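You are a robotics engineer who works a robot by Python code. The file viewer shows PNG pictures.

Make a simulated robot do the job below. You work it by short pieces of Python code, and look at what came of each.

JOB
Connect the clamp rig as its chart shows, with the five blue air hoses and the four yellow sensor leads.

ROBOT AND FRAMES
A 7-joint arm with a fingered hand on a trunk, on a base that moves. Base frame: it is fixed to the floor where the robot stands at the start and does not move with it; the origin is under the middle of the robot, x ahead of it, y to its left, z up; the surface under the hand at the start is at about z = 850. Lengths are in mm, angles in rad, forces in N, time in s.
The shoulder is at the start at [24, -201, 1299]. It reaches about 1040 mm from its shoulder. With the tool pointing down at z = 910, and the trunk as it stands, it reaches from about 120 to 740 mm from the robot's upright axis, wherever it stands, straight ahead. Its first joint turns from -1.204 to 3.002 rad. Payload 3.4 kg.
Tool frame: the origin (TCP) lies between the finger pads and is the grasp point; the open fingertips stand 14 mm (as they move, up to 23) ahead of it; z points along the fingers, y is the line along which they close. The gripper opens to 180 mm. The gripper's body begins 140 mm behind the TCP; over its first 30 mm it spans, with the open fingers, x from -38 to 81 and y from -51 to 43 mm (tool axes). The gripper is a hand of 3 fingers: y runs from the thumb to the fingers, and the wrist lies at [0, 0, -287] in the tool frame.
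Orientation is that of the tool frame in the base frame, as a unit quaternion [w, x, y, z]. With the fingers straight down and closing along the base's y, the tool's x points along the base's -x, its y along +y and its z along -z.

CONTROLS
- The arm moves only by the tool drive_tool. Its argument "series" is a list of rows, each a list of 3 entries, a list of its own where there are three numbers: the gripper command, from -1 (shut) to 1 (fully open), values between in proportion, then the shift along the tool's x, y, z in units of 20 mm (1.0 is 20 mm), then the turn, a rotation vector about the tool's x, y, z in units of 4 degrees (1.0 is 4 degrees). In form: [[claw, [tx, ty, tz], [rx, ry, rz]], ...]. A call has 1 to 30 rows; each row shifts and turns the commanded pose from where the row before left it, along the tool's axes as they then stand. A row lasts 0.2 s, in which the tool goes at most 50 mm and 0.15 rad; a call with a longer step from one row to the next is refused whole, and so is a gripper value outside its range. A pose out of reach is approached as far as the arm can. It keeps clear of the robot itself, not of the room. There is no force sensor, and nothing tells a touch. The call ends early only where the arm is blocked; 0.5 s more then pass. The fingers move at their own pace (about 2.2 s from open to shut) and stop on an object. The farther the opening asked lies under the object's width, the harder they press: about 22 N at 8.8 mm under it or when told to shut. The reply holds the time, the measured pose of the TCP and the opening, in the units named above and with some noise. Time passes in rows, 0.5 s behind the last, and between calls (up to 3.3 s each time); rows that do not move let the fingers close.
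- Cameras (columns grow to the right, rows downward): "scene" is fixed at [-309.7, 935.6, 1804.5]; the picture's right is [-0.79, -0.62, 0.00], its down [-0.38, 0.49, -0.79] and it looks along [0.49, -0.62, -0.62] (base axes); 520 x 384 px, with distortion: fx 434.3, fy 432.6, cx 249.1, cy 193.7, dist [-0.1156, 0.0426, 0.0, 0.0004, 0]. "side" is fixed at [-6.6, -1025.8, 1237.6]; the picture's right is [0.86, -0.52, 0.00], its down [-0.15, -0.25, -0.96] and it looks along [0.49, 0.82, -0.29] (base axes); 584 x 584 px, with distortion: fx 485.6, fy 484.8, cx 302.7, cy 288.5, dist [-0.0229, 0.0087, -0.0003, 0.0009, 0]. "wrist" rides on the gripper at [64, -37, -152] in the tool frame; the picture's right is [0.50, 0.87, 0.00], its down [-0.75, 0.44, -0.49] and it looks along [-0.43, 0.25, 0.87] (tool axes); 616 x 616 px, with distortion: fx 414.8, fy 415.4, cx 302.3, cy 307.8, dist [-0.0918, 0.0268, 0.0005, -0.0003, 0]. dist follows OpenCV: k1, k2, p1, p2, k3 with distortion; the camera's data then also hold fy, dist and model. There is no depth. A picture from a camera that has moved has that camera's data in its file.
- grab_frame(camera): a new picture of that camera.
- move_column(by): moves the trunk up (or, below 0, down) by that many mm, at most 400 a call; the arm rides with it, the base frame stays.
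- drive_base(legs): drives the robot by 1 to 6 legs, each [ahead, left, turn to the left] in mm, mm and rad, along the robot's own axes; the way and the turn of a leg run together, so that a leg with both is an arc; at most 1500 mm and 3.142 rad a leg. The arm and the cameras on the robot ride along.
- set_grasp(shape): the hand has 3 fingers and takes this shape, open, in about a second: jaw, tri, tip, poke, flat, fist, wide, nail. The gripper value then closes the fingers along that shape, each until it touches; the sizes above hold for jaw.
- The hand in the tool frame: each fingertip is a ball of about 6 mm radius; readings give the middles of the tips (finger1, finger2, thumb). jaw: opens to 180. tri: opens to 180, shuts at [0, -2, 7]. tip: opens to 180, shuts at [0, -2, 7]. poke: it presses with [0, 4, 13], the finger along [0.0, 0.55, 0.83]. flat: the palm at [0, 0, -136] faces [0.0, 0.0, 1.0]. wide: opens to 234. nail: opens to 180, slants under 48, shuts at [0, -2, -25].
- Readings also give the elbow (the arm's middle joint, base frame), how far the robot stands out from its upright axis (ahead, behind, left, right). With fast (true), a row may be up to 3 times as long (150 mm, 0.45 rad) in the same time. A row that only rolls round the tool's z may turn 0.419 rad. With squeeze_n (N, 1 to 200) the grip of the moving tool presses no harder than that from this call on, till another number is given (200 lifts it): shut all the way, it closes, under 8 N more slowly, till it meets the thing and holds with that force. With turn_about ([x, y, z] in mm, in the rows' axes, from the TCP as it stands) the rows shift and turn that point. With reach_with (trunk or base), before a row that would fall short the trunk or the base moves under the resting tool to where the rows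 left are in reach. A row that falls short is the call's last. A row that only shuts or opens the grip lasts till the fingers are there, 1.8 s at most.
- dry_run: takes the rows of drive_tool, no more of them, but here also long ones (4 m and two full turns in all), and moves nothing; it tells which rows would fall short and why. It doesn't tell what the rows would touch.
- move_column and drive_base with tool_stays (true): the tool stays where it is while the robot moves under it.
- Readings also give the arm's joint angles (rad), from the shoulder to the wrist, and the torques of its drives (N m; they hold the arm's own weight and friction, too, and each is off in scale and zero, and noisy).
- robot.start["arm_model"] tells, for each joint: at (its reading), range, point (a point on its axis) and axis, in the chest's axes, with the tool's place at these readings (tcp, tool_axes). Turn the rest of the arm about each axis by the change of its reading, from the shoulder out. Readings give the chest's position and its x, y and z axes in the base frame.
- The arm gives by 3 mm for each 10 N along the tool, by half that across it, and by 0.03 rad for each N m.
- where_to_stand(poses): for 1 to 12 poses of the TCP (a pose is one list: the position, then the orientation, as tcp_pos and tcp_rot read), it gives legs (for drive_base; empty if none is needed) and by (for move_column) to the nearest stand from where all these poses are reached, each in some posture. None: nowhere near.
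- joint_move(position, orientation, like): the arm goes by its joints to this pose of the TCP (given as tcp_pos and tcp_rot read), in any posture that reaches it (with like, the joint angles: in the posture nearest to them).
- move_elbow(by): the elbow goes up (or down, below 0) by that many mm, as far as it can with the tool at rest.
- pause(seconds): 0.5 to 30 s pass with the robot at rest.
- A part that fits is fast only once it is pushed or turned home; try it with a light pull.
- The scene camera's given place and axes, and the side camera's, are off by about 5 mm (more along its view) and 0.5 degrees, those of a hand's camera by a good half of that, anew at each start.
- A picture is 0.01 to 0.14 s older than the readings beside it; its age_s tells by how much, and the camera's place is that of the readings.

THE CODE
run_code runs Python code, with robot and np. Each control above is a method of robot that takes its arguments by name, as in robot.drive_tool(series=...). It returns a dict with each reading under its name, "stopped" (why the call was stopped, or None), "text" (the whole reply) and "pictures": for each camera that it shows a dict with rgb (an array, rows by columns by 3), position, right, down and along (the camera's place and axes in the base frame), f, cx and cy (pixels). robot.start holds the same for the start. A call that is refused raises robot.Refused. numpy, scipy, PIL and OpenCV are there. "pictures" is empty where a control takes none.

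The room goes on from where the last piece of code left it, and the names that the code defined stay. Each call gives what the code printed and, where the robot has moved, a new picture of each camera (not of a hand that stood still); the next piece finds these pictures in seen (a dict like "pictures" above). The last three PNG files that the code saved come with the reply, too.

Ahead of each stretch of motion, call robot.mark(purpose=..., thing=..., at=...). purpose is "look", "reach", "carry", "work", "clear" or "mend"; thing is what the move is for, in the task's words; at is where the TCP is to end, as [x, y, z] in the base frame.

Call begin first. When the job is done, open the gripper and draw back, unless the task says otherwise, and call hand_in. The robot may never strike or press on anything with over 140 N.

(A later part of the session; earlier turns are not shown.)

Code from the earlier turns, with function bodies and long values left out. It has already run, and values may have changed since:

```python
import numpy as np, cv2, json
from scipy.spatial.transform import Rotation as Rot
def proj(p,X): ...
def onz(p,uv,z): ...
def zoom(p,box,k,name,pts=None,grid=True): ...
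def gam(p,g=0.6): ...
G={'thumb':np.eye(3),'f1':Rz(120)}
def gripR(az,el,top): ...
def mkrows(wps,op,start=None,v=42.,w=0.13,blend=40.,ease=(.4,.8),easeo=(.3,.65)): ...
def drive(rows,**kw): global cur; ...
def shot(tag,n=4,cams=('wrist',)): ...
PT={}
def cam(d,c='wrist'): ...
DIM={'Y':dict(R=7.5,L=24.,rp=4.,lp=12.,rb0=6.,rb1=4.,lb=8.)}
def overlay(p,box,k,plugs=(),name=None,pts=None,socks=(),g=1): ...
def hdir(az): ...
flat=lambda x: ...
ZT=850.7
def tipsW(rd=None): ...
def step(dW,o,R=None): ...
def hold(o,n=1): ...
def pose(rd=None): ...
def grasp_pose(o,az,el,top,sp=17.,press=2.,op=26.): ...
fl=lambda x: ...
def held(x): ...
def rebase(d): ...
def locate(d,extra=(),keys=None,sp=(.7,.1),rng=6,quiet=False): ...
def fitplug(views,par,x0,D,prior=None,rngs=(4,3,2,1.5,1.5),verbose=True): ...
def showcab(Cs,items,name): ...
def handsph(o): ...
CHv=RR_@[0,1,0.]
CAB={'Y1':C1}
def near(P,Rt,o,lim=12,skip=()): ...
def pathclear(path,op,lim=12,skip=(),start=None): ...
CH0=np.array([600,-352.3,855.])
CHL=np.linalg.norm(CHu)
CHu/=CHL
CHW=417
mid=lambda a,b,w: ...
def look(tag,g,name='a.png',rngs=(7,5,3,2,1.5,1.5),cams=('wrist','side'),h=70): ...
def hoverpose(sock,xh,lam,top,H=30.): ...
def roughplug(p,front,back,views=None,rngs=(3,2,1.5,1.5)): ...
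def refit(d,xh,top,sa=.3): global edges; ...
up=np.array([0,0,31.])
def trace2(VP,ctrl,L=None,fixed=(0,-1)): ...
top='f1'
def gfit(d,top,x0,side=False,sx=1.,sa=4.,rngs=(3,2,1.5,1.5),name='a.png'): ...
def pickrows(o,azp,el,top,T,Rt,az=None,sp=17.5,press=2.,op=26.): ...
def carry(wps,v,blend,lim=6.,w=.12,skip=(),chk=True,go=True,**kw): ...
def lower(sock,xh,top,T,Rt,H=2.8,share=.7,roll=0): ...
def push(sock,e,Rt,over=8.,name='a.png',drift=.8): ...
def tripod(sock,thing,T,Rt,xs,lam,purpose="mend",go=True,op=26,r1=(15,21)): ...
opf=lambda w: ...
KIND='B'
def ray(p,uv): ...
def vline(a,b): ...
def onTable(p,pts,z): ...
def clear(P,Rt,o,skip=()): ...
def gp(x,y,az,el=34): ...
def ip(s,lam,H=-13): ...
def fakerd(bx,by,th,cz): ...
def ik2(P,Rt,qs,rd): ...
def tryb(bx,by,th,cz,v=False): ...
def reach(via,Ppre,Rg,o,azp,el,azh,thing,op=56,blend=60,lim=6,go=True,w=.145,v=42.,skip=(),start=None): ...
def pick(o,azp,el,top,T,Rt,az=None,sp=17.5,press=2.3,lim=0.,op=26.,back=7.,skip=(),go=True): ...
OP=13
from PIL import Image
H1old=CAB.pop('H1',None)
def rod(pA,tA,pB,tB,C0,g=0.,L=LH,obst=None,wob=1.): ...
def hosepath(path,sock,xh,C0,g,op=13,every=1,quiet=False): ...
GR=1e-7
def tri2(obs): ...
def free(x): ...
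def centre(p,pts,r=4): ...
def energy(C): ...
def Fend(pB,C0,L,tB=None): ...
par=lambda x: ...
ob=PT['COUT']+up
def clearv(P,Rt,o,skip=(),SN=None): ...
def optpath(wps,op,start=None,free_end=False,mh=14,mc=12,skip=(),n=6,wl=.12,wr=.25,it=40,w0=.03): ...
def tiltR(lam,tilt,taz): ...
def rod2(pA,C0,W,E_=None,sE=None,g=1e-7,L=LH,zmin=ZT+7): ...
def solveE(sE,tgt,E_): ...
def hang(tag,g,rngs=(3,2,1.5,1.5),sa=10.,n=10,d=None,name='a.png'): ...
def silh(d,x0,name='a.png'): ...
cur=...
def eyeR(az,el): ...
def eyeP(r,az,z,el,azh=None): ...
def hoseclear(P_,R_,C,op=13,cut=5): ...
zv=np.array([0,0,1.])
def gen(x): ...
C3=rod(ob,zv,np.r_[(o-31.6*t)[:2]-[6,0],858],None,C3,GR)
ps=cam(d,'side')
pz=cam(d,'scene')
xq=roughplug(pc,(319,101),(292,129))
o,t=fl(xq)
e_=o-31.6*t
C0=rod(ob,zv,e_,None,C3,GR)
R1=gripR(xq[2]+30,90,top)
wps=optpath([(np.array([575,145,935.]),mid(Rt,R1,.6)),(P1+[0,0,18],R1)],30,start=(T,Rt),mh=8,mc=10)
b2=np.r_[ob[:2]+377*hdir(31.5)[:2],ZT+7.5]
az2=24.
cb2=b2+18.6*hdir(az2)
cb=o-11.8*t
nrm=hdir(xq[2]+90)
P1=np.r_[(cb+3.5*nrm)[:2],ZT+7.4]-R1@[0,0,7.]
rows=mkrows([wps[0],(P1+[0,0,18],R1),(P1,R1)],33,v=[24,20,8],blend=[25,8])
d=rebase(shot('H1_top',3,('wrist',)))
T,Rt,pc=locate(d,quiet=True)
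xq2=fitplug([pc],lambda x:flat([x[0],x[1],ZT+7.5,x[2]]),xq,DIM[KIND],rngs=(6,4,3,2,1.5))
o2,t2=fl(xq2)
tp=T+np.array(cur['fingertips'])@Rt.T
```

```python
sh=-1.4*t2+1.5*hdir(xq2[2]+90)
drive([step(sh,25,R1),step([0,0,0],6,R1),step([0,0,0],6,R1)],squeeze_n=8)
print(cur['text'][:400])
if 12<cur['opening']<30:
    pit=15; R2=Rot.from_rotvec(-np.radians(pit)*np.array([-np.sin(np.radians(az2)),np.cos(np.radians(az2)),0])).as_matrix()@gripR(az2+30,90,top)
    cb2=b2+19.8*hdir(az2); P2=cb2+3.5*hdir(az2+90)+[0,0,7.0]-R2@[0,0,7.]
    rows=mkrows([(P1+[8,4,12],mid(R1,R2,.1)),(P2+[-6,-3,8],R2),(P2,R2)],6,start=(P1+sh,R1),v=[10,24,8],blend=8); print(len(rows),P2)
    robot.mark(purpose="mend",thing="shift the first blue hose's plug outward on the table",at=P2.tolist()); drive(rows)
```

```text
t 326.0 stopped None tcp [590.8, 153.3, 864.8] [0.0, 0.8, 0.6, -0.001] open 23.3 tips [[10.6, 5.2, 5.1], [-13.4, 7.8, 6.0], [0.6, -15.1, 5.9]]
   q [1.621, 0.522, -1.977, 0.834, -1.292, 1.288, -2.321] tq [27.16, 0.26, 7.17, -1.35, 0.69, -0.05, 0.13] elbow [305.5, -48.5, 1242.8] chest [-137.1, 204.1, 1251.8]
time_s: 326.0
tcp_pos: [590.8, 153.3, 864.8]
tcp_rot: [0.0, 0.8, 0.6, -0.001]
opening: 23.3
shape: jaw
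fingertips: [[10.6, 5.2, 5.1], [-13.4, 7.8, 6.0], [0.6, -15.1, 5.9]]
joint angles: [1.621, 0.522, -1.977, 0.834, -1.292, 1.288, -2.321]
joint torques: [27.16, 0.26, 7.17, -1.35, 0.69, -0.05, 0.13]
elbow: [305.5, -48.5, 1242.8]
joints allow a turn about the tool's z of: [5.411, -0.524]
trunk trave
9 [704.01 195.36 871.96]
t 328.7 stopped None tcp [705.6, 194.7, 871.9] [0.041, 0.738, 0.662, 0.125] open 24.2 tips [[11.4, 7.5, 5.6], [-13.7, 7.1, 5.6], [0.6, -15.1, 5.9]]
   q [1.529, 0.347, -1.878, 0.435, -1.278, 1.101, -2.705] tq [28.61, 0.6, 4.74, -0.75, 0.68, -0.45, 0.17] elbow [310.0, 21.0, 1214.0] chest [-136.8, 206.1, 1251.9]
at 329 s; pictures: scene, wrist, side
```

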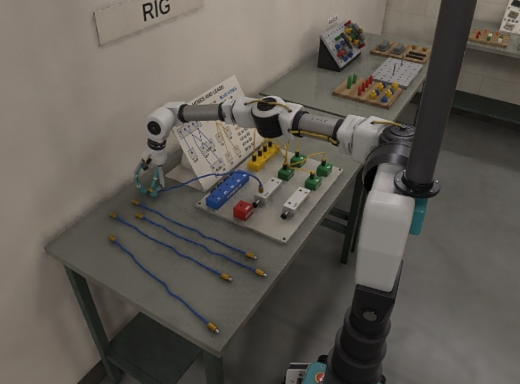

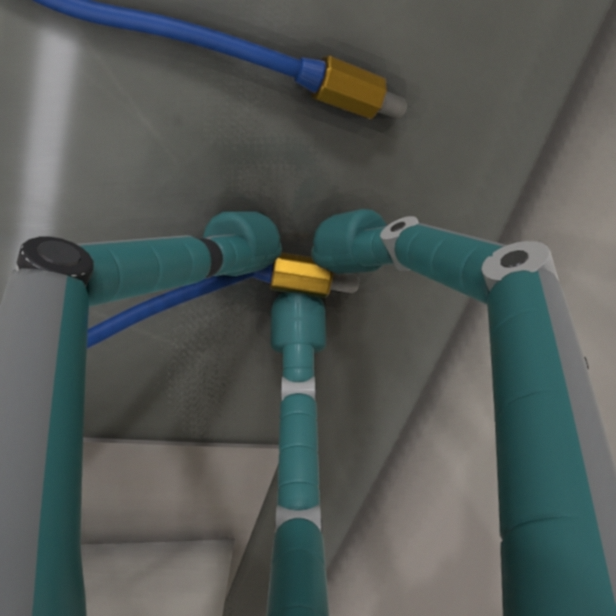

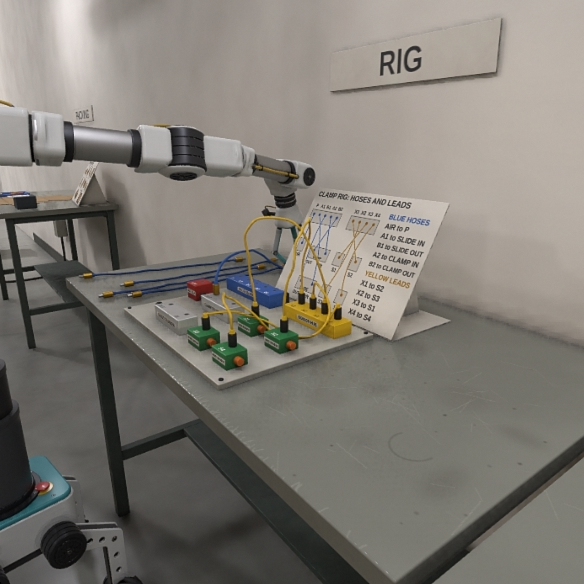

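```python
o_=b2+31.6*hdir(az2); Pg,Rg=grasp_pose(o_,az2,40,top,sp=16.5); Ppre=Pg+[0,0,19]-7*hdir(az2)
CAB['H1']=rod(ob,zv,b2,None,H1old,3e-7)
rows=[step([0,0,-.5],34,R2),step([0,0,3],34,R2)]+mkrows([(P2+[-3,-3,16],mid(R2,Rg,.15)),(Ppre,Rg)],34,start=(P2+[0,0,2.5],R2),v=10,w=.13,blend=8); print(len(rows),pathclear(mkrows.path,34,20,start=(P2,R2)))
dr=robot.dry_run(series=rows+pickrows(o_,az2,40,top,Ppre,Rg)[0])['text']; print(dr[:300])
if 'every row is in reach' in dr:
    robot.mark(purpose="reach",thing="free plug of the first blue hose",at=Pg.tolist()); drive(rows+hold(34,1),squeeze_n=200)
    d,T,Rt,o,azp=look('H1f_pre2',[*o_[:2],az2],rngs=(12,8,5,3,2,1.5),cams=('wrist','side','scene')); print(o,azp,np.linalg.norm((o-31.6*hdir(azp)-ob)[:2]))
```

```text
11 {'table': (6.2, 'thd', 0), '~H1': (7.3, 'thd', 0)}
every row is in reach
fingertips at the last pose, as now bent (base frame): [[714.0, 194.0, 872.0], [707.0, 177.0, 855.0], [697.0, 201.0, 856.0]]
t 332.3 stopped None tcp [697.0, 186.9, 883.4] [0.024, 0.808, 0.41, 0.422] open 34.6 tips [[20.2, 11.8, 9.0], [-20.1, 12.5, 7.7], [0.4, -23.0, 7.2]]
   q [1.63, 0.74, -2.012, 1.297, -2.164, 0.435, -1.166] tq [23.23, 0.58, 9.6, 0.1, 0.25, -0.38, 0.13] elbow [286.4, -128.5, 1245.5] chest [-139.0, 205.1, 1253.9]
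fit [720.28 180.64 -24.67] n [12] med 0.00 sd [1.54 2.43 6.07]
[720.28 180.64 858.22] -24.674891053298367 383.9307904460715
at 332 s; pictures: scene, wrist, side, a.png
```

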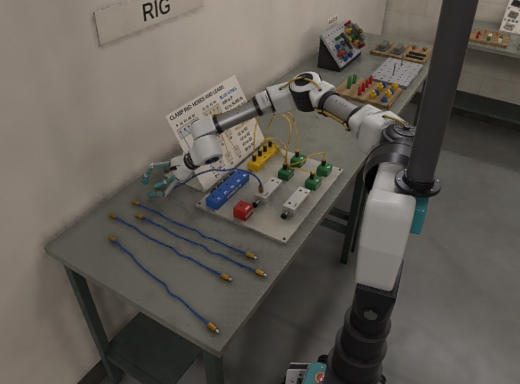

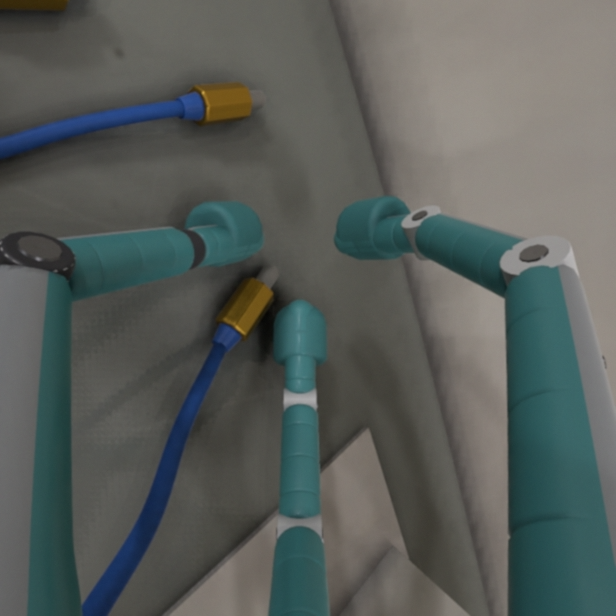

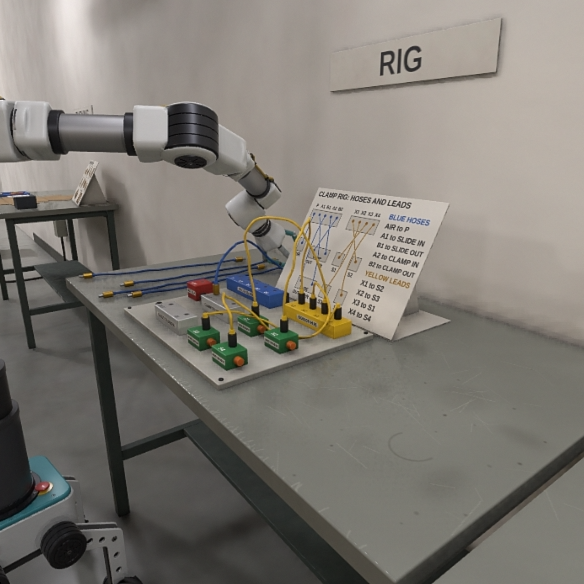

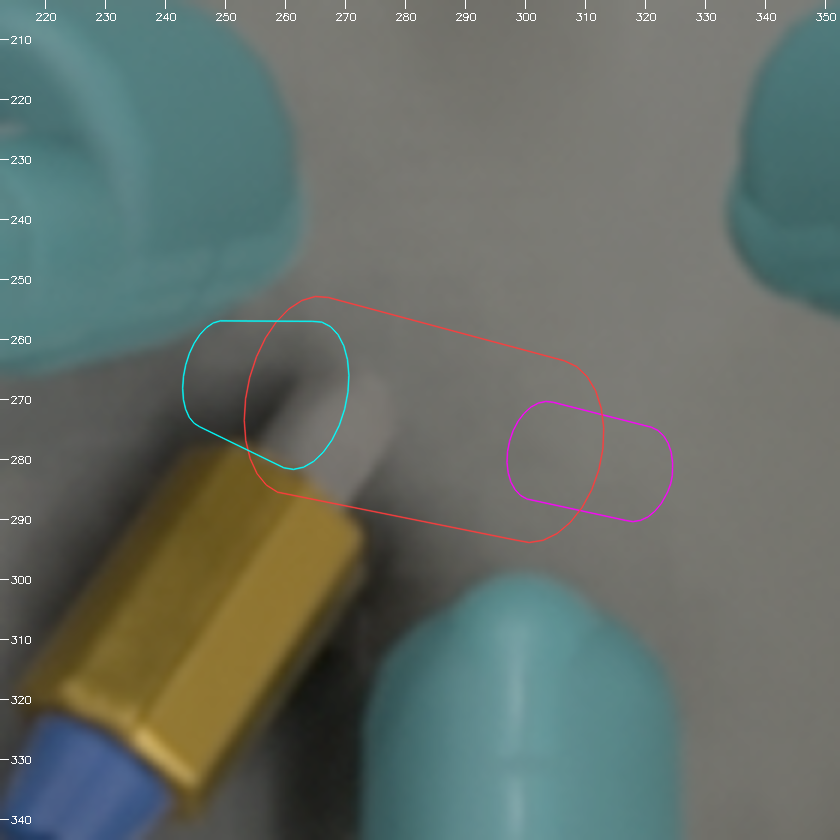

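```python
pc=d['pc']; ps=cam(d,'side'); pz=cam(d,'scene')
xq=roughplug(pc,(258,290),(232,327)); o,t=fl(xq); azp=xq[2]; e_=o-31.6*t; print(o,azp,np.linalg.norm((e_-ob)[:2]))
Image.fromarray(np.hstack([zoom(gam(pz,.7),(150,150,275,210),8,None),zoom(gam(ps,.7),(205,225,305,285),8,None)])).save('b.png')
overlay(pc,(200,250,300,370),6,[(o,t,DIM[KIND])],'a.png',g=.7);
```

```text
fit [693.58 184.15  35.42] n [150] med 0.30 sd [0.11 0.14 0.42]
[693.58 184.15 858.3 ] 35.42305656739996 349.05292020415544
at 332 s; pictures: b.png, a.png
```

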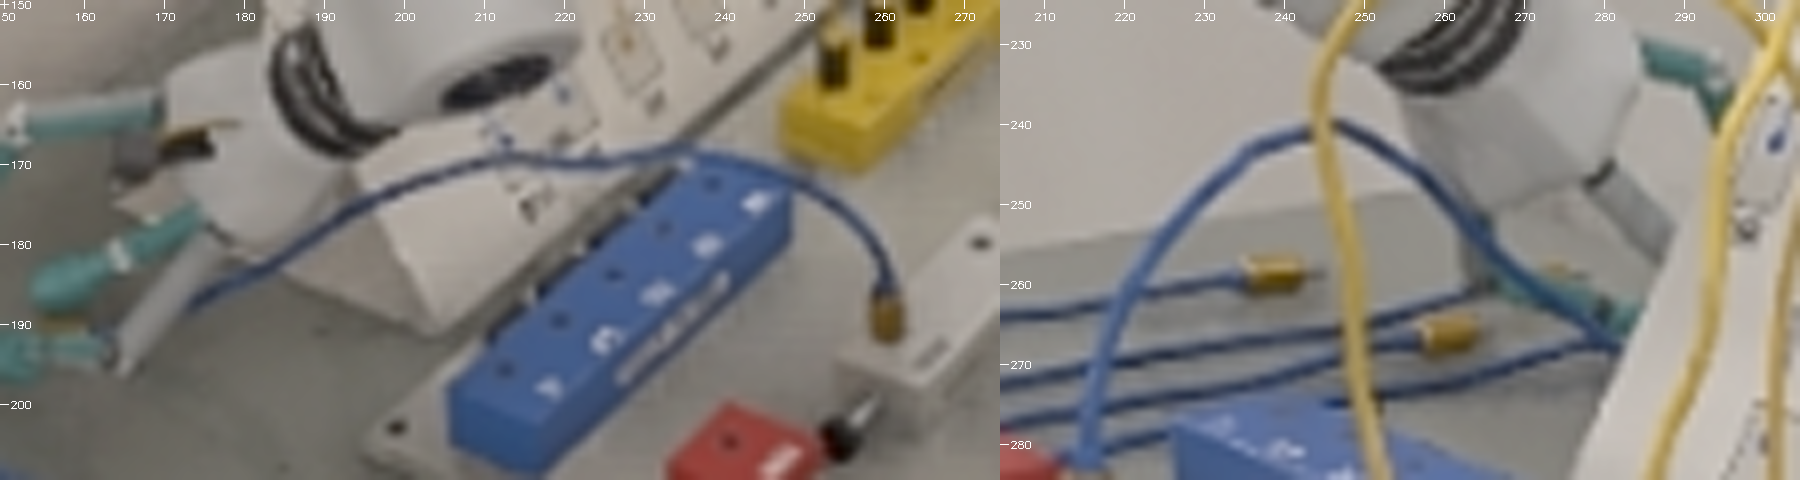

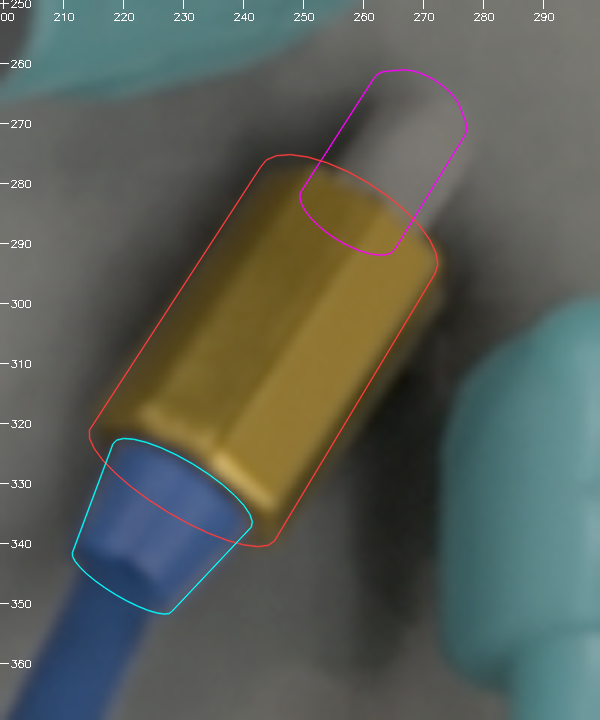

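```python
a_=onz(pc,(273.5,269),ZT+7.5); b_=onz(pc,(220,346),ZT+7.5); azp=np.degrees(np.arctan2(*(a_-b_)[[1,0]])); print(np.linalg.norm(a_-b_),azp); azp=33.3; o=onz(pc,(259.5,289),ZT+7.5)*0+(a_+b_)/2+9.8*hdir(azp); e_=o-31.6*hdir(azp); print(o)
wp_=[(212,365),(195,395),(178,435),(165,480),(147,525),(122,567),(95,605)]
zp_=[(260,182),(257.5,177),(252,172.7),(244,170.3),(235,169),(225,169.8),(213,169),(204,172),(194,176.5),(184,183),(174,187)]
sp_=[(215.5,278),(218,266),(222,258),(229,249.5),(236,243),(245,240.5),(251,242),(258,247),(265,254),(273,261),(280,267.5)]
C0=rod(ob,zv,e_,None,H1old,GR)
C=trace2([(ps,sp_),(pz,zp_),(pc,wp_)],C0[np.linspace(0,119,11).astype(int)],L=428); CAB['H1']=H1now=C; print(C[::10].round())
for L_,g in ((425,1e-7),(418,1e-7),(425,3e-7),(418,3e-7),(412,1e-7)):
    C3=rod(ob,zv,e_,None,C,g,L_); print(L_,g,np.linalg.norm(C3[:,None]-C[None],axis=2).min(1).mean().round(1),C3[85].round(),C[85].round())
for el in (38,42,45,48,52):
    for da in (-14,-9,-4):
        Pg,Rg=grasp_pose(o-16.5*hdir(azp)+16.5*hdir(azp+da),azp+da,el,top,sp=16.5); print(el,da,near(Pg,Rg,22,15,skip=('table',)))
```

```text
43.37044174130284 32.404549956536556
[694.51 182.99 858.2 ]
length 428.0 cost 19
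[[368. -12. 928.]
 [380.  -4. 960.]
 [403.  13. 981.]
 [429.  37. 989.]
 [454.  63. 993.]
 [481.  85. 994.]
 [511. 102. 984.]
 [539. 115. 964.]
 [563. 128. 941.]
 [589. 137. 918.]
 [616. 144. 896.]
 [643. 155. 875.]]
425 1e-07 14.3 [584. 116. 930.] [575. 134. 929.]
418 1e-07 14.5 [583. 115. 925.] [575. 134. 929.]
425 3e-07 14.8 [581. 114. 925.] [575. 134. 929.]
418 3e-07 15.5 [580. 114. 920.] [575. 134. 929.]
412 1e-07 15.4 [582. 115. 920.] [575. 134. 929.]
38 -14 {'~H1': (-21.5, 'wrist')}
38 -9 {'~H1': (-22.6, 'wrist')}
38 -4 {'~H1': (-16.2, 'wrist'), 'chart': (14.6, 'palm')}
42 -14 {'~H1': (-16.8, 'palm')}
42 -9 {'~H1': (-10.4, 'wrist')}
42 -4 {'~H1': (-12.9, 'palm')}
45 -14 {'~H1': (-8.8, 'palm')}
45 -9 {'~H1': (-3.6, 'palm')}
45 -4 {'~H1': (-5.6, 'palm')}
48 -14 {'~H1': (-0.6, 'palm')}
48 -9 {'~H1': (2.6, 'palm')}
48 -4 {'~H1': (2.3, 'palm')}
52 -14 {'~H1': (8.9, 'f2d')}
52 -9 {'~H1': (10.1, 'f2d')}
52 -4 {'~H1': (11.3, 'f2d')}
at 332 s; pictures: none, as the robot has not moved
```

```python
def pick(o,azp,el,top,T,Rt,az=None,sp=17.,press=2.3,lim=0.,op=26.,back=7.,skip=(),go=True,sq=15,up=17):
    az=azp if az is None else az; oo=o-sp*hdir(azp)+sp*hdir(az); Pg,Rg=grasp_pose(oo,az,el,top,sp=sp,press=press)
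    o0=min(op+12,max(op,cur['opening'])); opf=lambda w:np.interp(w,[0,.3],[o0,op])
    rows=mkrows([(Pg+[0,0,up]-back*hdir(az),Rg),(Pg,Rg)],opf,start=(T,Rt),v=[18,8],blend=10,ease=(.5,),easeo=(.35,.7))
    cl=pathclear(mkrows.path,opf,15,skip=('table',)+tuple(skip)); print('grasp',Pg,cl); dr=robot.dry_run(series=rows)['text']
    if not go or 'every row is in reach' not in dr or any(v[0]<lim for k,v in cl.items() if k[0]!='~'): print('NOT RUN',dr); return None
    drive(rows+[step([0,0,-.3],op,Rg),step([0,0,-.3],21,Rg),step([0,0,0],21,Rg)]+hold(OP,2),squeeze_n=sq); print('tips',tipsW()[:,2],np.array(cur['fingertips'])@G[top])
    return Pg,Rg
OP=6
robot.mark(purpose="reach",thing="free plug of the first blue hose",at=[680,174,866])
res=pick(o,azp,38,top,T,Rt,az=azp-7,sp=16.3,back=3)
d=rebase(shot('H1f_grip2',4,('wrist','side','scene'))); xh=gfit(d,top,[0,6,7.5,32,-4],side=False,rngs=(5,3,2,1.5,1.5))
```

```text
grasp [680.04 173.62 866.2 ] {'~H1': (-20.9, 'wrist', 4)}
t 335.4 stopped None tcp [680.7, 174.1, 869.4] [0.012, 0.792, 0.424, 0.438] open 16.9 tips [[5.0, 2.5, 4.0], [-10.4, 7.2, 5.8], [-0.6, -13.0, 5.8]]
   q [1.573, 0.815, -1.969, 1.365, -2.297, 0.384, -1.121] tq [20.69, 1.23, 8.55, 0.88, 0.22, -0.23, 0.16] elbow [271.9, -156.0, 1232.2] chest [-139.3, 204.8, 1253.9]
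tips [870.88 861.08 859.87] [[ -0.33  -5.58   4.  ]
 [ 11.44   5.41   5.8 ]
 [-10.96   7.02   5.8 ]]
fit [-0.33  6.71  7.18 31.57 -2.8 ] n [63] med 0.27 sd [0.31 0.3  0.88 1.5  0.59]
   s -13.3 side -0.6 up 12.1 dist 12.1
   s -18.1 side -11.8 up 1.5 dist 11.9
   s -17.8 side 10.7 up 0.8 dist 10.7
tip [-1.75 -8.46 31.86]
at 335 s; pictures: scene, wrist, side, a.png
```

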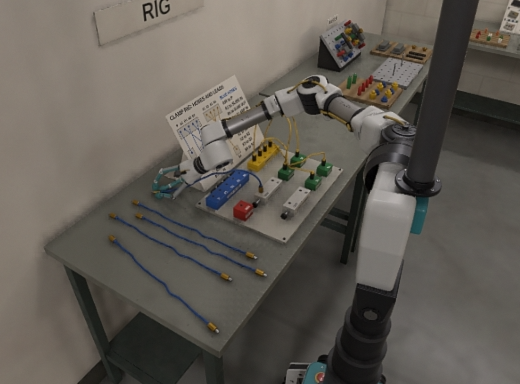

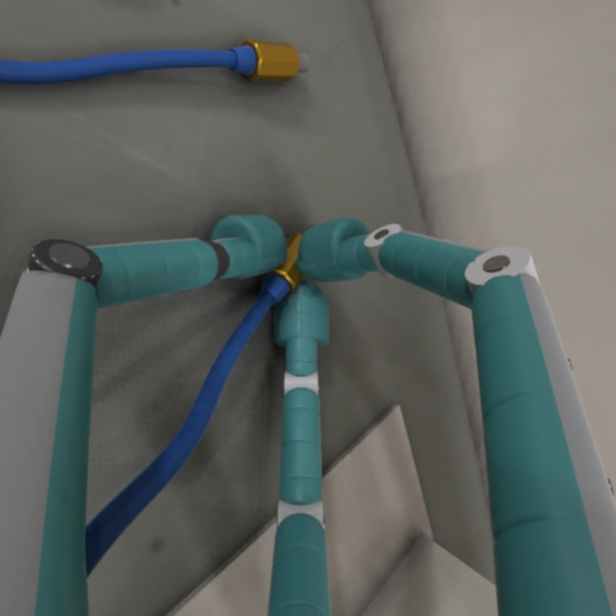

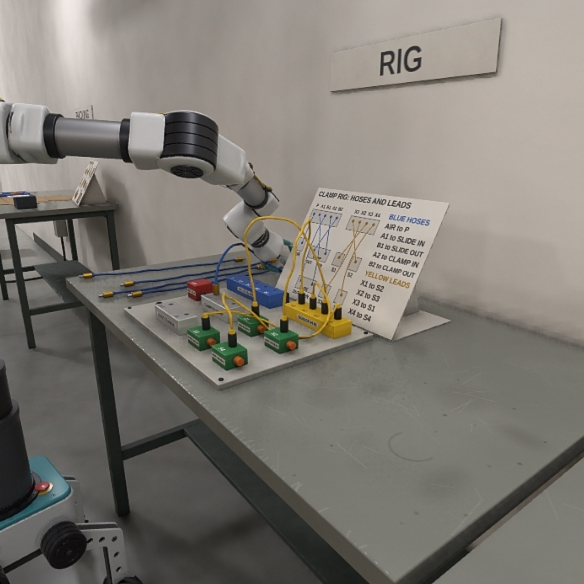

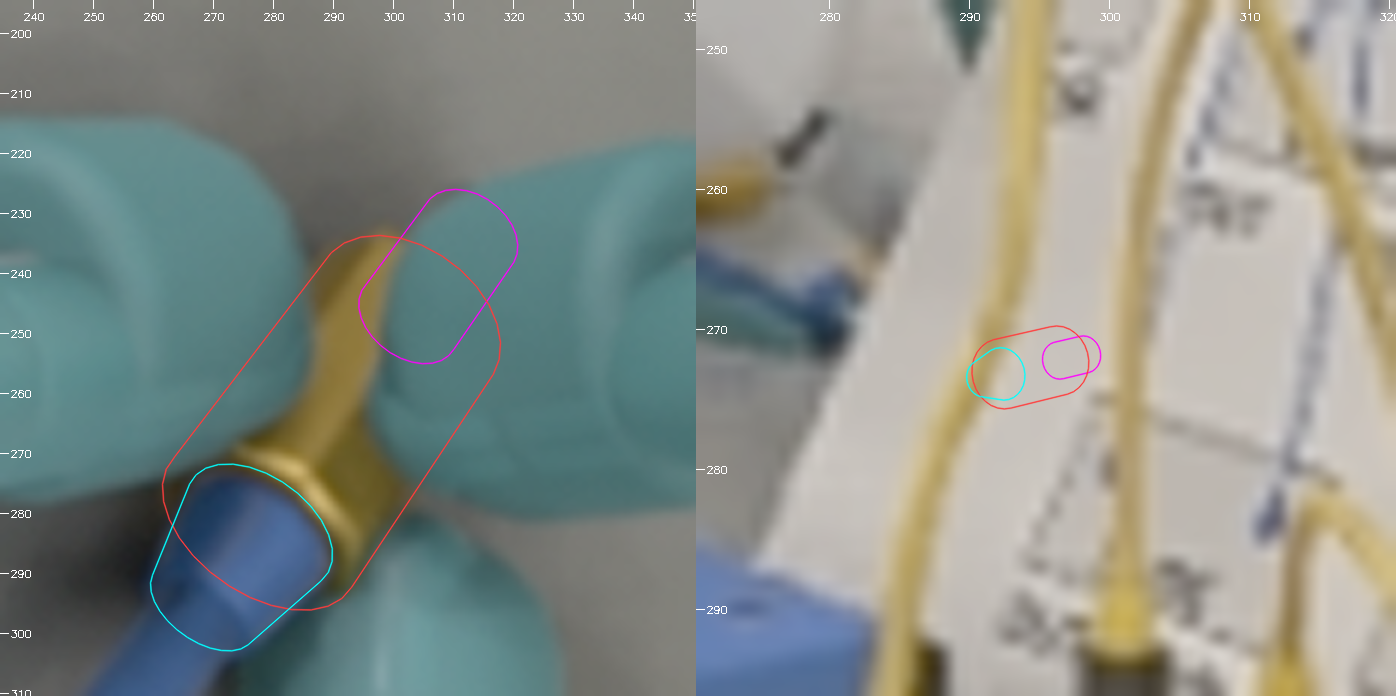

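```python
def hosepath(path,sock,xh,C0,pinned=True,pinA=False,g=1e-7,op=13,every=1,quiet=False):
    out=[]; C=C0; res=[]
    for j,(P_,R_) in enumerate(path):
        o_,t_=held(xh); ow=P_+R_@G[top]@o_; tw=R_@G[top]@t_
        C=rod(ow-31.6*tw,-tw,PT[sock]+up,None,C[::-1],g)[::-1] if pinA else rod(PT[sock]+up,zv,ow-31.6*tw,None if pinned else -tw,C,g)
        S,N=handsph(op); Cc=P_+S[:,:3]@R_.T; D=np.linalg.norm(Cc[:,None]-C[None,:-4],axis=2)-S[:,3:4]-3; i,k=np.unravel_index(np.argmin(D),D.shape)
        v=C-CH0; dch=np.linalg.norm(v-np.outer(np.clip(v@CHu,0,CHL),CHu)-np.outer(np.clip(v@CHv,0,CHW),CHv),axis=1).min()
        dc={kk:round(float(np.linalg.norm(C[::2,None]-c[None],axis=2).min()-6)) for kk,c in CAB.items()}; dc={a:b for a,b in dc.items() if b<15}
        if not quiet and j%every==0: print(j,P_.round(),'el %.0f'%np.degrees(np.arctan2(-R_[2,2],R_[:2,2]@((P_-PT[sock])[:2]/np.linalg.norm((P_-PT[sock])[:2])))),'hand %.0f %s'%(D[i,k],N[i]),'top',C[np.argmax(C[:,2])].round(),'chart %.0f'%dch,dc,near(P_,R_,13,20,skip=('table',)))
        out.append(C); res.append(D[i,k])
    hosepath.res=np.array(res); return out
CAB.pop('H1',None); T,Rt=pose()
xh0=np.array([-.3,6.3,7.5,30,-3.]); lam=22; Ph,Ri=hoverpose('B2',xh0,lam,top,H=28)
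wps=[(T+[2,2,28],gripR(27,52,top)),(np.array([660,175,925.]),gripR(30,76,top)),(np.array([585,165,960.]),gripR(36,101,top)),(np.array([505,60,975.]),gripR(32,117,top)),(Ph+[0,0,16],Ri),(Ph,Ri)]
vv=[12,20,32,34,30,10]; bb=[14,25,50,50,12]
carry(wps,vv,bb,go=False,w=.12); Cs=hosepath(mkrows.path,'COUT',xh0,H1now)
```

```text
at depth {'man': (-4.2, 'f1d')}
21 rows {'chart': (21.5, 'palm', 0)}
NOT RUN every row is in reach
fingertips at the last pose, as now bent (base frame): [[509.0, -49.0, 900.0], [503.0, -64.0, 905.0], [494.0, -43.0, 904.0]]
0 [681. 174. 872.] el 40 hand -14 palm top [446.  35. 998.] chart 51 {} {}
1 [681. 175. 878.] el 43 hand -10 palm top [ 448.   36. 1001.] chart 52 {} {}
2 [681. 175. 887.] el 47 hand 3 palm top [ 452.   39. 1005.] chart 54 {} {}
3 [679. 176. 898.] el 54 hand 15 f2d top [ 458.   42. 1012.] chart 57 {} {}
4 [674. 176. 907.] el 61 hand 15 f2d top [ 463.   46. 1019.] chart 60 {} {}
5 [668. 175. 915.] el 67 hand 15 f2d top [ 464.   48. 1027.] chart 64 {} {}
6 [659. 175. 923.] el 74 hand 15 f2d top [ 467.   52. 1036.] chart 69 {} {}
7 [646. 173. 931.] el 80 hand 16 f2d top [ 471.   57. 1047.] chart 74 {} {}
8 [628. 171. 940.] el 87 hand 16 f2d top [ 469.   59. 1061.] chart 81 {} {}
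9 [608. 167. 949.] el 93 hand 16 f2d top [ 466.   61. 1074.] chart 88 {} {}
10 [585. 155. 958.] el 100 hand 16 f2d top [ 458.   57. 1089.] chart 88 {} {}
11 [561. 133. 964.] el 106 hand 16 f2d top [ 449.   49. 1103.] chart 84 {} {}
12 [541. 108. 968.] el 110 hand 16 f2d top [ 443.   40. 1114.] chart 86 {} {}
13 [523.  81. 972.] el 114 hand 16 f2d top [ 435.   28. 1122.] chart 98 {} {}
14 [511.  51. 974.] el 116 hand 16 f2d top [ 428.   14. 1127.] chart 110 {} {}
15 [506.  22. 974.] el 117 hand 15 f2d top [ 429.    2. 1129.] chart 118 {} {}
16 [506.  -7. 974.] el 116 hand 15 f2d top [ 429.  -12. 1129.] chart 120 {} {}
17 [506. -36. 973.] el 114 hand 14 f2d top [ 426.  -24. 1129.] chart 123 {} {}
18 [506. -50. 966.] el 113 hand 14 f2d top [ 429.  -31. 1125.] chart 121 {} {}
19 [506. -50. 960.] el 113 hand 14 f2d top [ 434.  -33. 1122.] chart 118 {} {}
20 [506. -50. 957.] el 113 hand 14 f2d top [ 433.  -33. 1120.] chart 116 {} {}
at 335 s; pictures: scene, wrist, side
```

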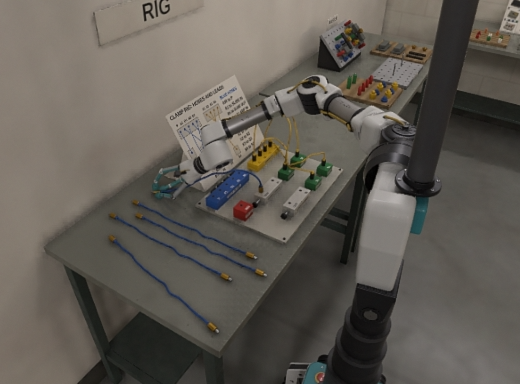

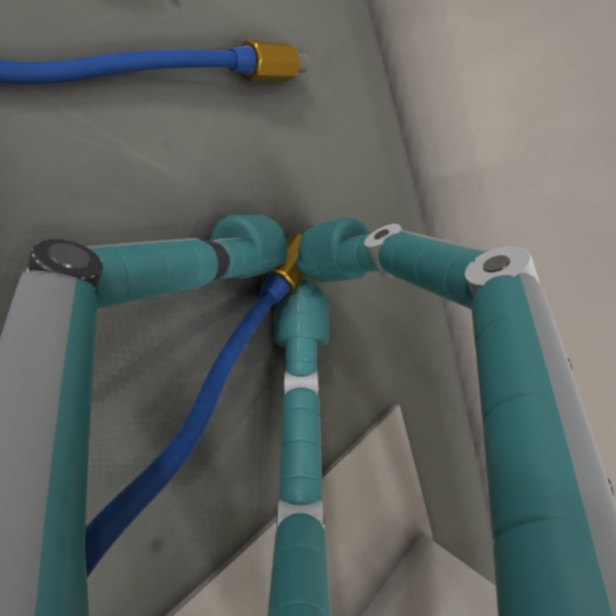

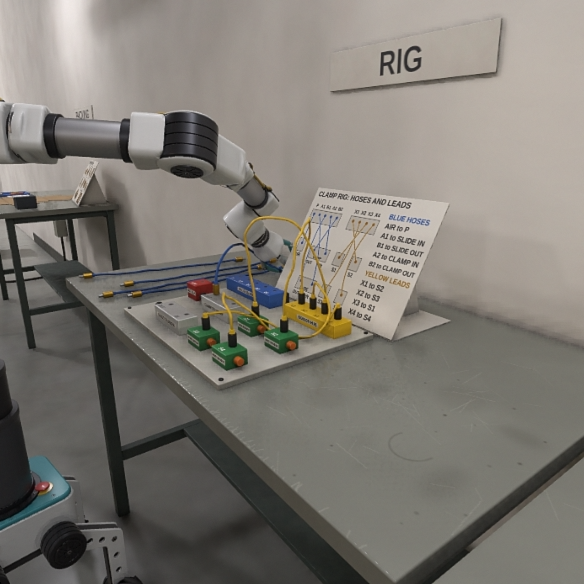

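```python
lam=12; Ph,Ri=hoverpose('B2',xh0,lam,top,H=28)
wps=[(T+[2,2,28],gripR(27,52,top)),(np.array([660,175,925.]),gripR(30,76,top)),(np.array([585,165,960.]),gripR(35,101,top)),(np.array([505,60,975.]),gripR(26,117,top)),(Ph+[0,0,16],Ri),(Ph,Ri)]
carry(wps,vv,bb,go=False,w=.12); rows=mkrows(wps,OP,v=vv,w=.12,blend=bb,ease=(.25,.55,.8)); print(pathclear(mkrows.path,13,25,skip=('table',)))
robot.mark(purpose="carry",thing="free plug of the first blue hose to B2",at=Ph.tolist())
drive(rows[:8]); print(np.array(cur['fingertips'])@G[top])
d=rebase(shot('H1f_mid',3,('wrist','side'))); xm=gfit(d,top,xh,side=False,rngs=(4,3,2,1.5,1.5)); rest_=rows[8:]
```

```text
at depth {'man': (-4.2, 'f1d'), 'chart': (13.6, 'f1p')}
21 rows {'chart': (21.5, 'palm', 0)}
NOT RUN every row is in reach
fingertips at the last pose, as now bent (base frame): [[509.0, -51.0, 900.0], [500.0, -65.0, 905.0], [495.0, -43.0, 904.0]]
{'chart': (21.5, 'palm', 0)}
t 337.6 stopped None tcp [645.1, 173.2, 929.7] [0.0, 0.858, 0.507, 0.085] open 16.7 tips [[3.8, 2.0, 4.0], [-10.7, 6.5, 5.9], [-0.6, -13.0, 5.8]]
   q [1.721, 0.511, -2.035, 0.803, -1.206, 1.185, -2.143] tq [27.14, -0.79, 7.12, -1.46, 0.75, -0.18, 0.1] elbow [308.1, -44.9, 1280.9] chest [-138.5, 205.0, 1254.6]
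[[ -0.17  -4.29   4.  ]
 [ 10.98   6.02   5.9 ]
 [-10.96   7.02   5.8 ]]
fit [-0.21  7.58  7.6  30.53 -2.55] n [66] med 0.25 sd [0.3  0.29 0.88 1.19 0.52]
   s -14.1 side -0.2 up 12.1 dist 12.1
   s -18.2 side -11.2 up 2.2 dist 11.4
   s -17.8 side 10.8 up 1.4 dist 10.9
tip [-1.5  -7.14 32.55]
at 338 s; pictures: scene, wrist, side, a.png
```

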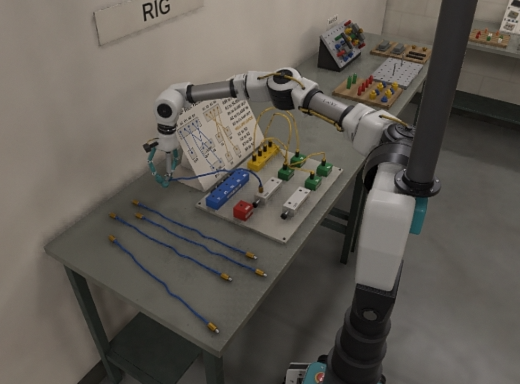

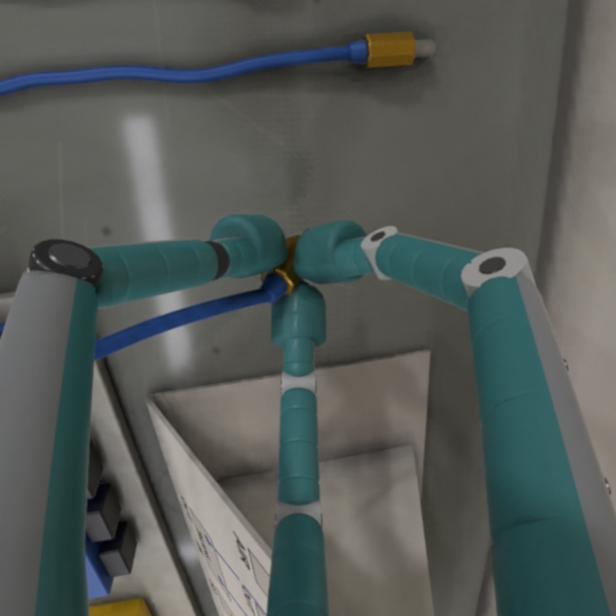

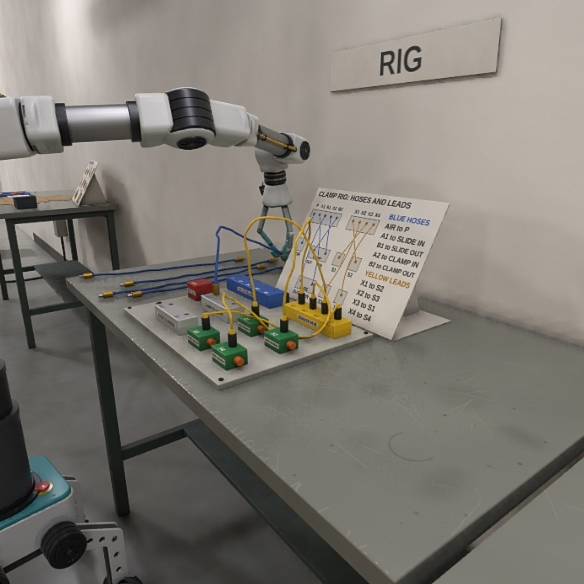

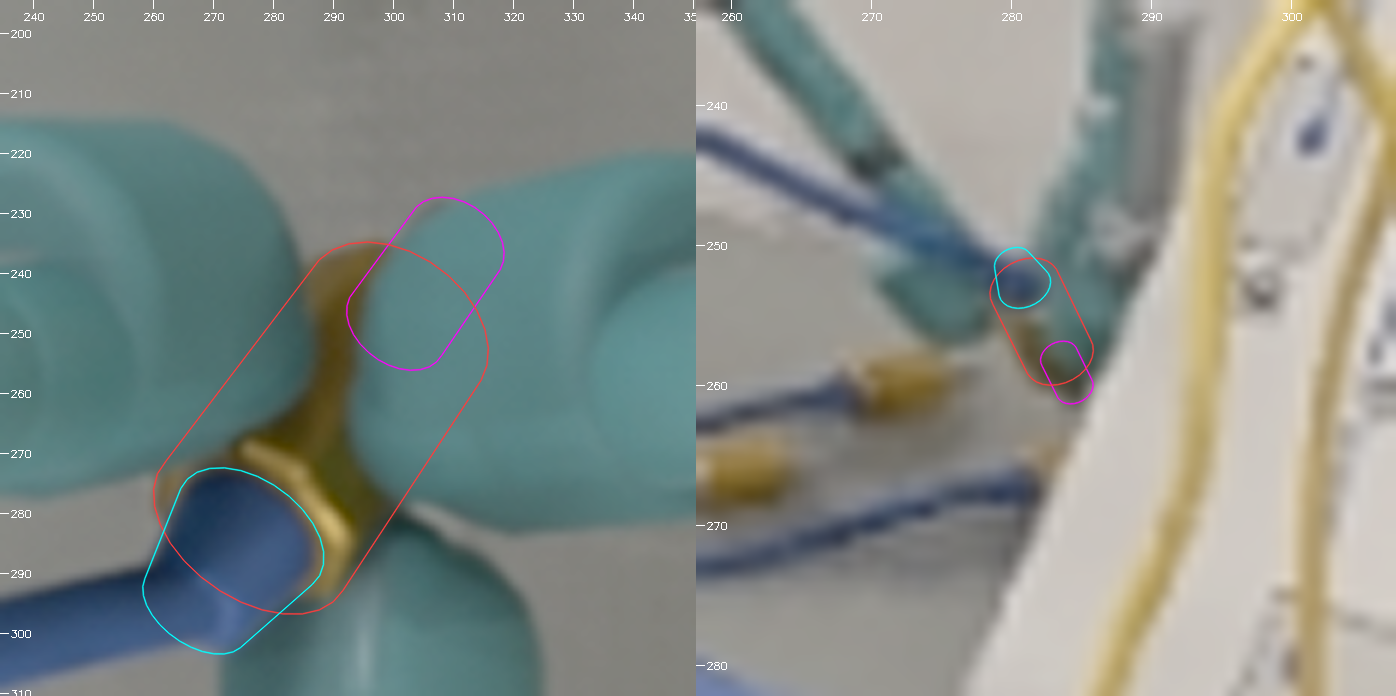

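```python
d=rebase(shot('H1f_mid2',6,('wrist','side','scene'))); T,Rt,pc=locate(d,quiet=True); ps=cam(d,'side'); pz=cam(d,'scene')
Image.fromarray(np.hstack([zoom(gam(pz,.7),(145,135,275,205),8,None),zoom(gam(ps,.7),(205,205,305,295),8,None)[:560]])).save('b.png')
```

```text
at 338 s; pictures: b.png
```

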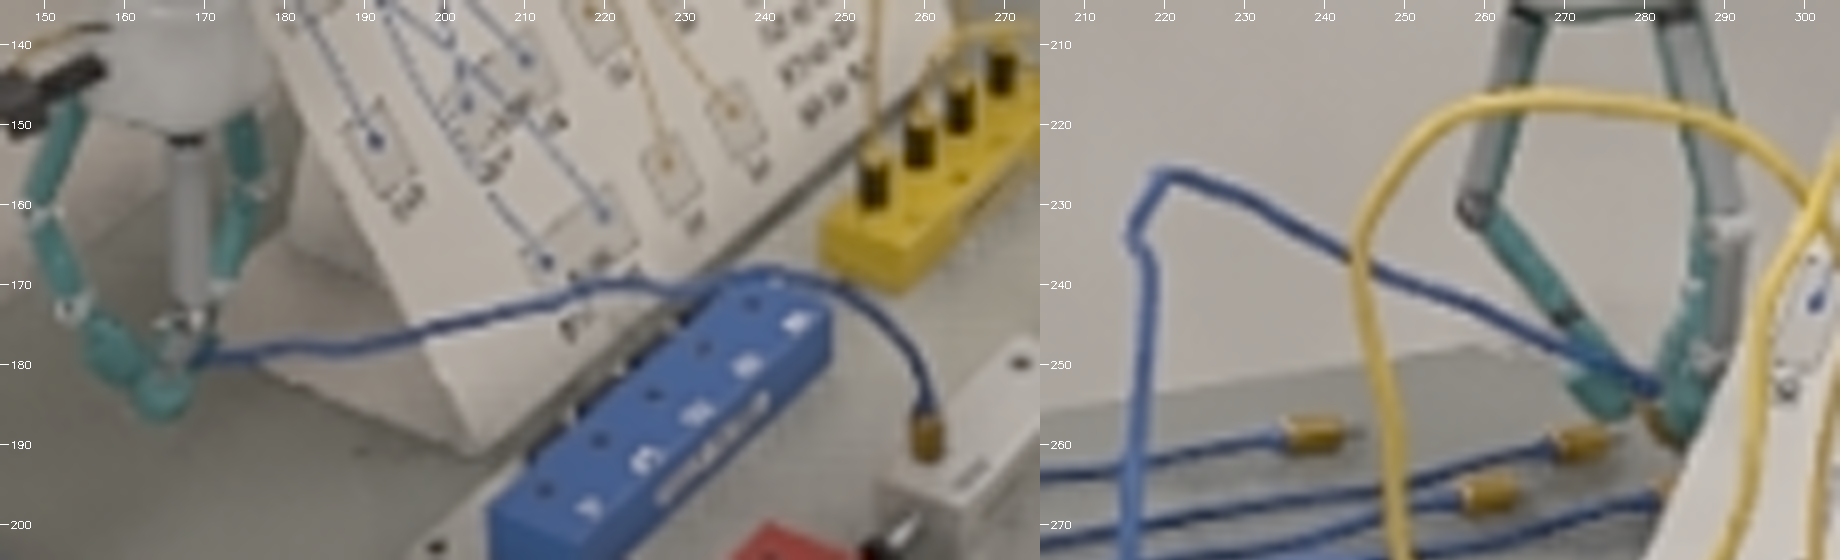

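```python
o_,t_=held(xm); e_=T+Rt@G[top]@(o_-31.6*t_)
sp_=[(215.8,275),(216.8,260),(217.7,245),(217.7,237),(216,233.5),(218,229),(221,226.5),(229,229),(238,234),(248,239),(260,243.5),(270,248),(277,251)]
zp_=[(260,182),(258.5,177),(254.5,173),(248,170),(241,168.7),(232,171),(222,169.8),(213,172),(200,175.3),(188,178),(176,178.7)]
wp_=[(255,297),(220,307),(180,318),(140,331),(100,348)]
C0=rod(ob,zv,e_,None,H1now,GR); C0[:,1]+=np.sin(np.linspace(0,np.pi,120))*30
C=trace2([(ps,sp_),(pz,zp_),(pc,wp_)],C0[np.linspace(0,119,12).astype(int)],L=428); print(C[::8].round()); H1now=C
u_=(e_-ob)[:2]; u_/=np.linalg.norm(u_); print('side bow',((C[::8,:2]-ob[:2])@[-u_[1],u_[0]]).round()); print(hoseclear(T,Rt,C,13,4))
showcab([C],[(pc,(0,200,400,500),1),(pz,(145,135,275,205),6),(ps,(205,205,305,295),5)],'c.png')
```

```text
length 429.0 cost 12
[[ 368.  -12.  928.]
 [ 374.   -7.  955.]
 [ 381.    6.  979.]
 [ 392.   25.  997.]
 [ 404.   49. 1009.]
 [ 410.   76. 1015.]
 [ 422.  100. 1023.]
 [ 439.  122. 1027.]
 [ 458.  143. 1020.]
 [ 481.  155. 1009.]
 [ 506.  160.  995.]
 [ 531.  161.  980.]
 [ 557.  161.  968.]
 [ 583.  162.  955.]
 [ 609.  164.  941.]]
side bow [ 0.  0.  8. 18. 31. 49. 63. 72. 78. 76. 66. 53. 38. 25. 12.]
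(12, 'thd')
at 338 s; pictures: c.png
```

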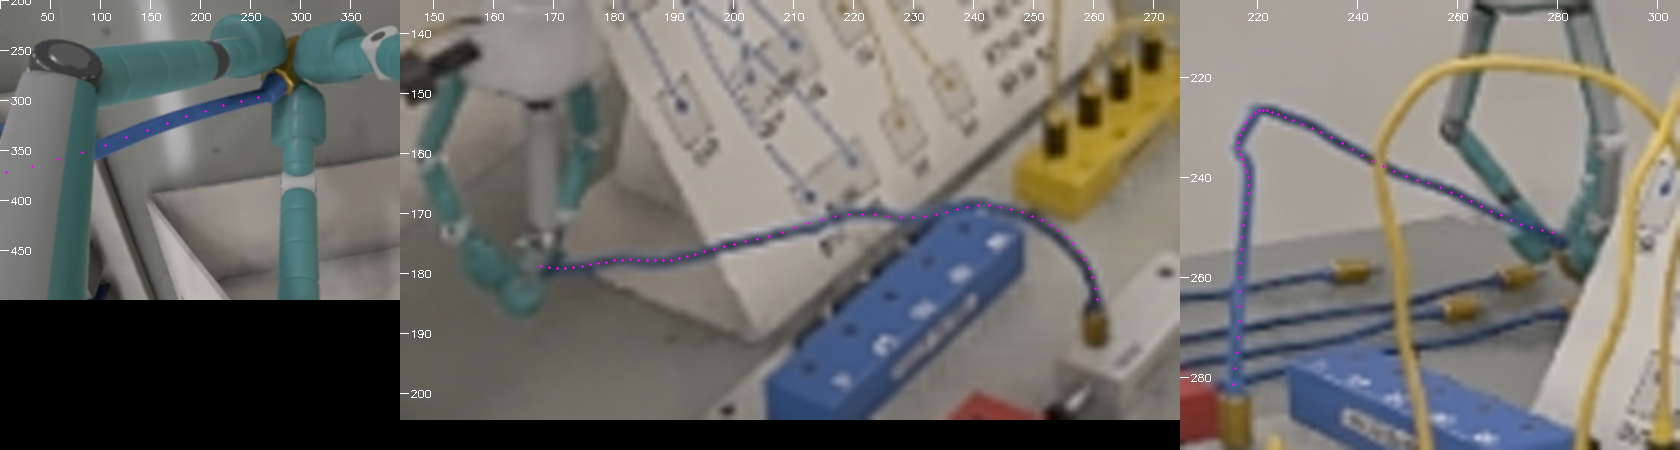

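```python
xh0=np.array([-.2,7.4,7.6,30.5,-2.5]); lam=4; Ph,Ri=hoverpose('B2',xh0,lam,top,H=28)
wps=[(np.array([575,158,958.]),gripR(14,101,top)),(np.array([503,60,975.]),gripR(8,116,top)),(Ph+[0,0,16],Ri),(Ph,Ri)]
vv=[30,32,28,10]; bb=[45,45,12]; carry(wps,vv,bb,go=False,w=.12); rows=mkrows(wps,OP,v=vv,w=.12,blend=bb,ease=(.4,.8)); path_=list(mkrows.path)
k=next(i for i,p_ in enumerate(path_) if p_[0][1]<75)+1; print(k,path_[k-1][0],near(Ph-[0,0,46],Ri,28,22,skip=('man',)))
```

```text
at depth {'man': (-4.9, 'f1d'), 'chart': (11.3, 'f1p')}
16 rows {}
NOT RUN every row is in reach
fingertips at the last pose, as now bent (base frame): [[509.0, -53.0, 902.0], [499.0, -64.0, 907.0], [498.0, -42.0, 906.0]]
8 [514.    68.76 972.33] {'chart': (9.3, 'f1p')}
at 338 s; pictures: scene, wrist, side
```

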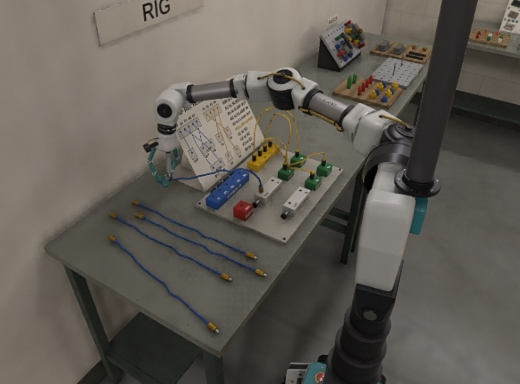

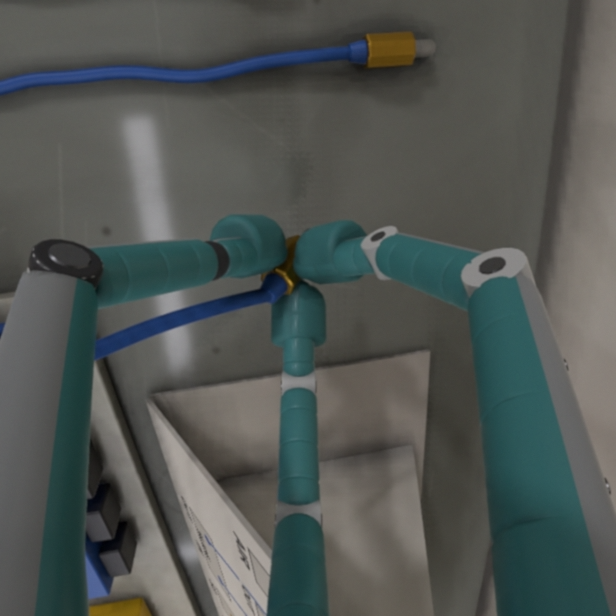

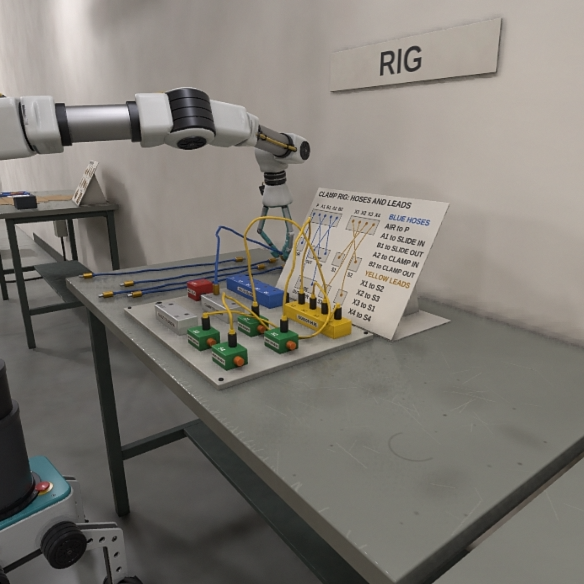

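```python
lam=7; Ph,Ri=hoverpose('B2',xh0,lam,top,H=28)
wps=[(np.array([575,158,958.]),gripR(14,101,top)),(np.array([503,60,975.]),gripR(9,116,top)),(Ph+[0,0,16],Ri),(Ph,Ri)]
rows=mkrows(wps,OP,v=vv,w=.12,blend=bb,ease=(.4,.8)); drive(rows[:8]); rest_=rows[8:]; print(np.array(cur['fingertips'])@G[top])
```

```text
at depth {'man': (-4.9, 'f1d'), 'chart': (11.3, 'f1p')}
t 340.0 stopped None tcp [514.9, 68.4, 969.5] [-0.036, 0.92, 0.33, -0.206] open 17.0 tips [[3.8, 2.0, 4.0], [-10.7, 6.5, 5.9], [-0.6, -13.0, 5.8]]
   q [1.716, 0.539, -2.079, 0.675, -1.087, 1.792, -1.923] tq [26.86, -0.74, 6.12, -1.93, 0.88, 0.36, 0.13] elbow [304.1, -56.2, 1289.7] chest [-138.2, 206.1, 1261.0]
[[ -0.17  -4.29   4.  ]
 [ 10.98   6.02   5.9 ]
 [-10.96   7.02   5.8 ]]
at 340 s; pictures: scene, wrist, side
```

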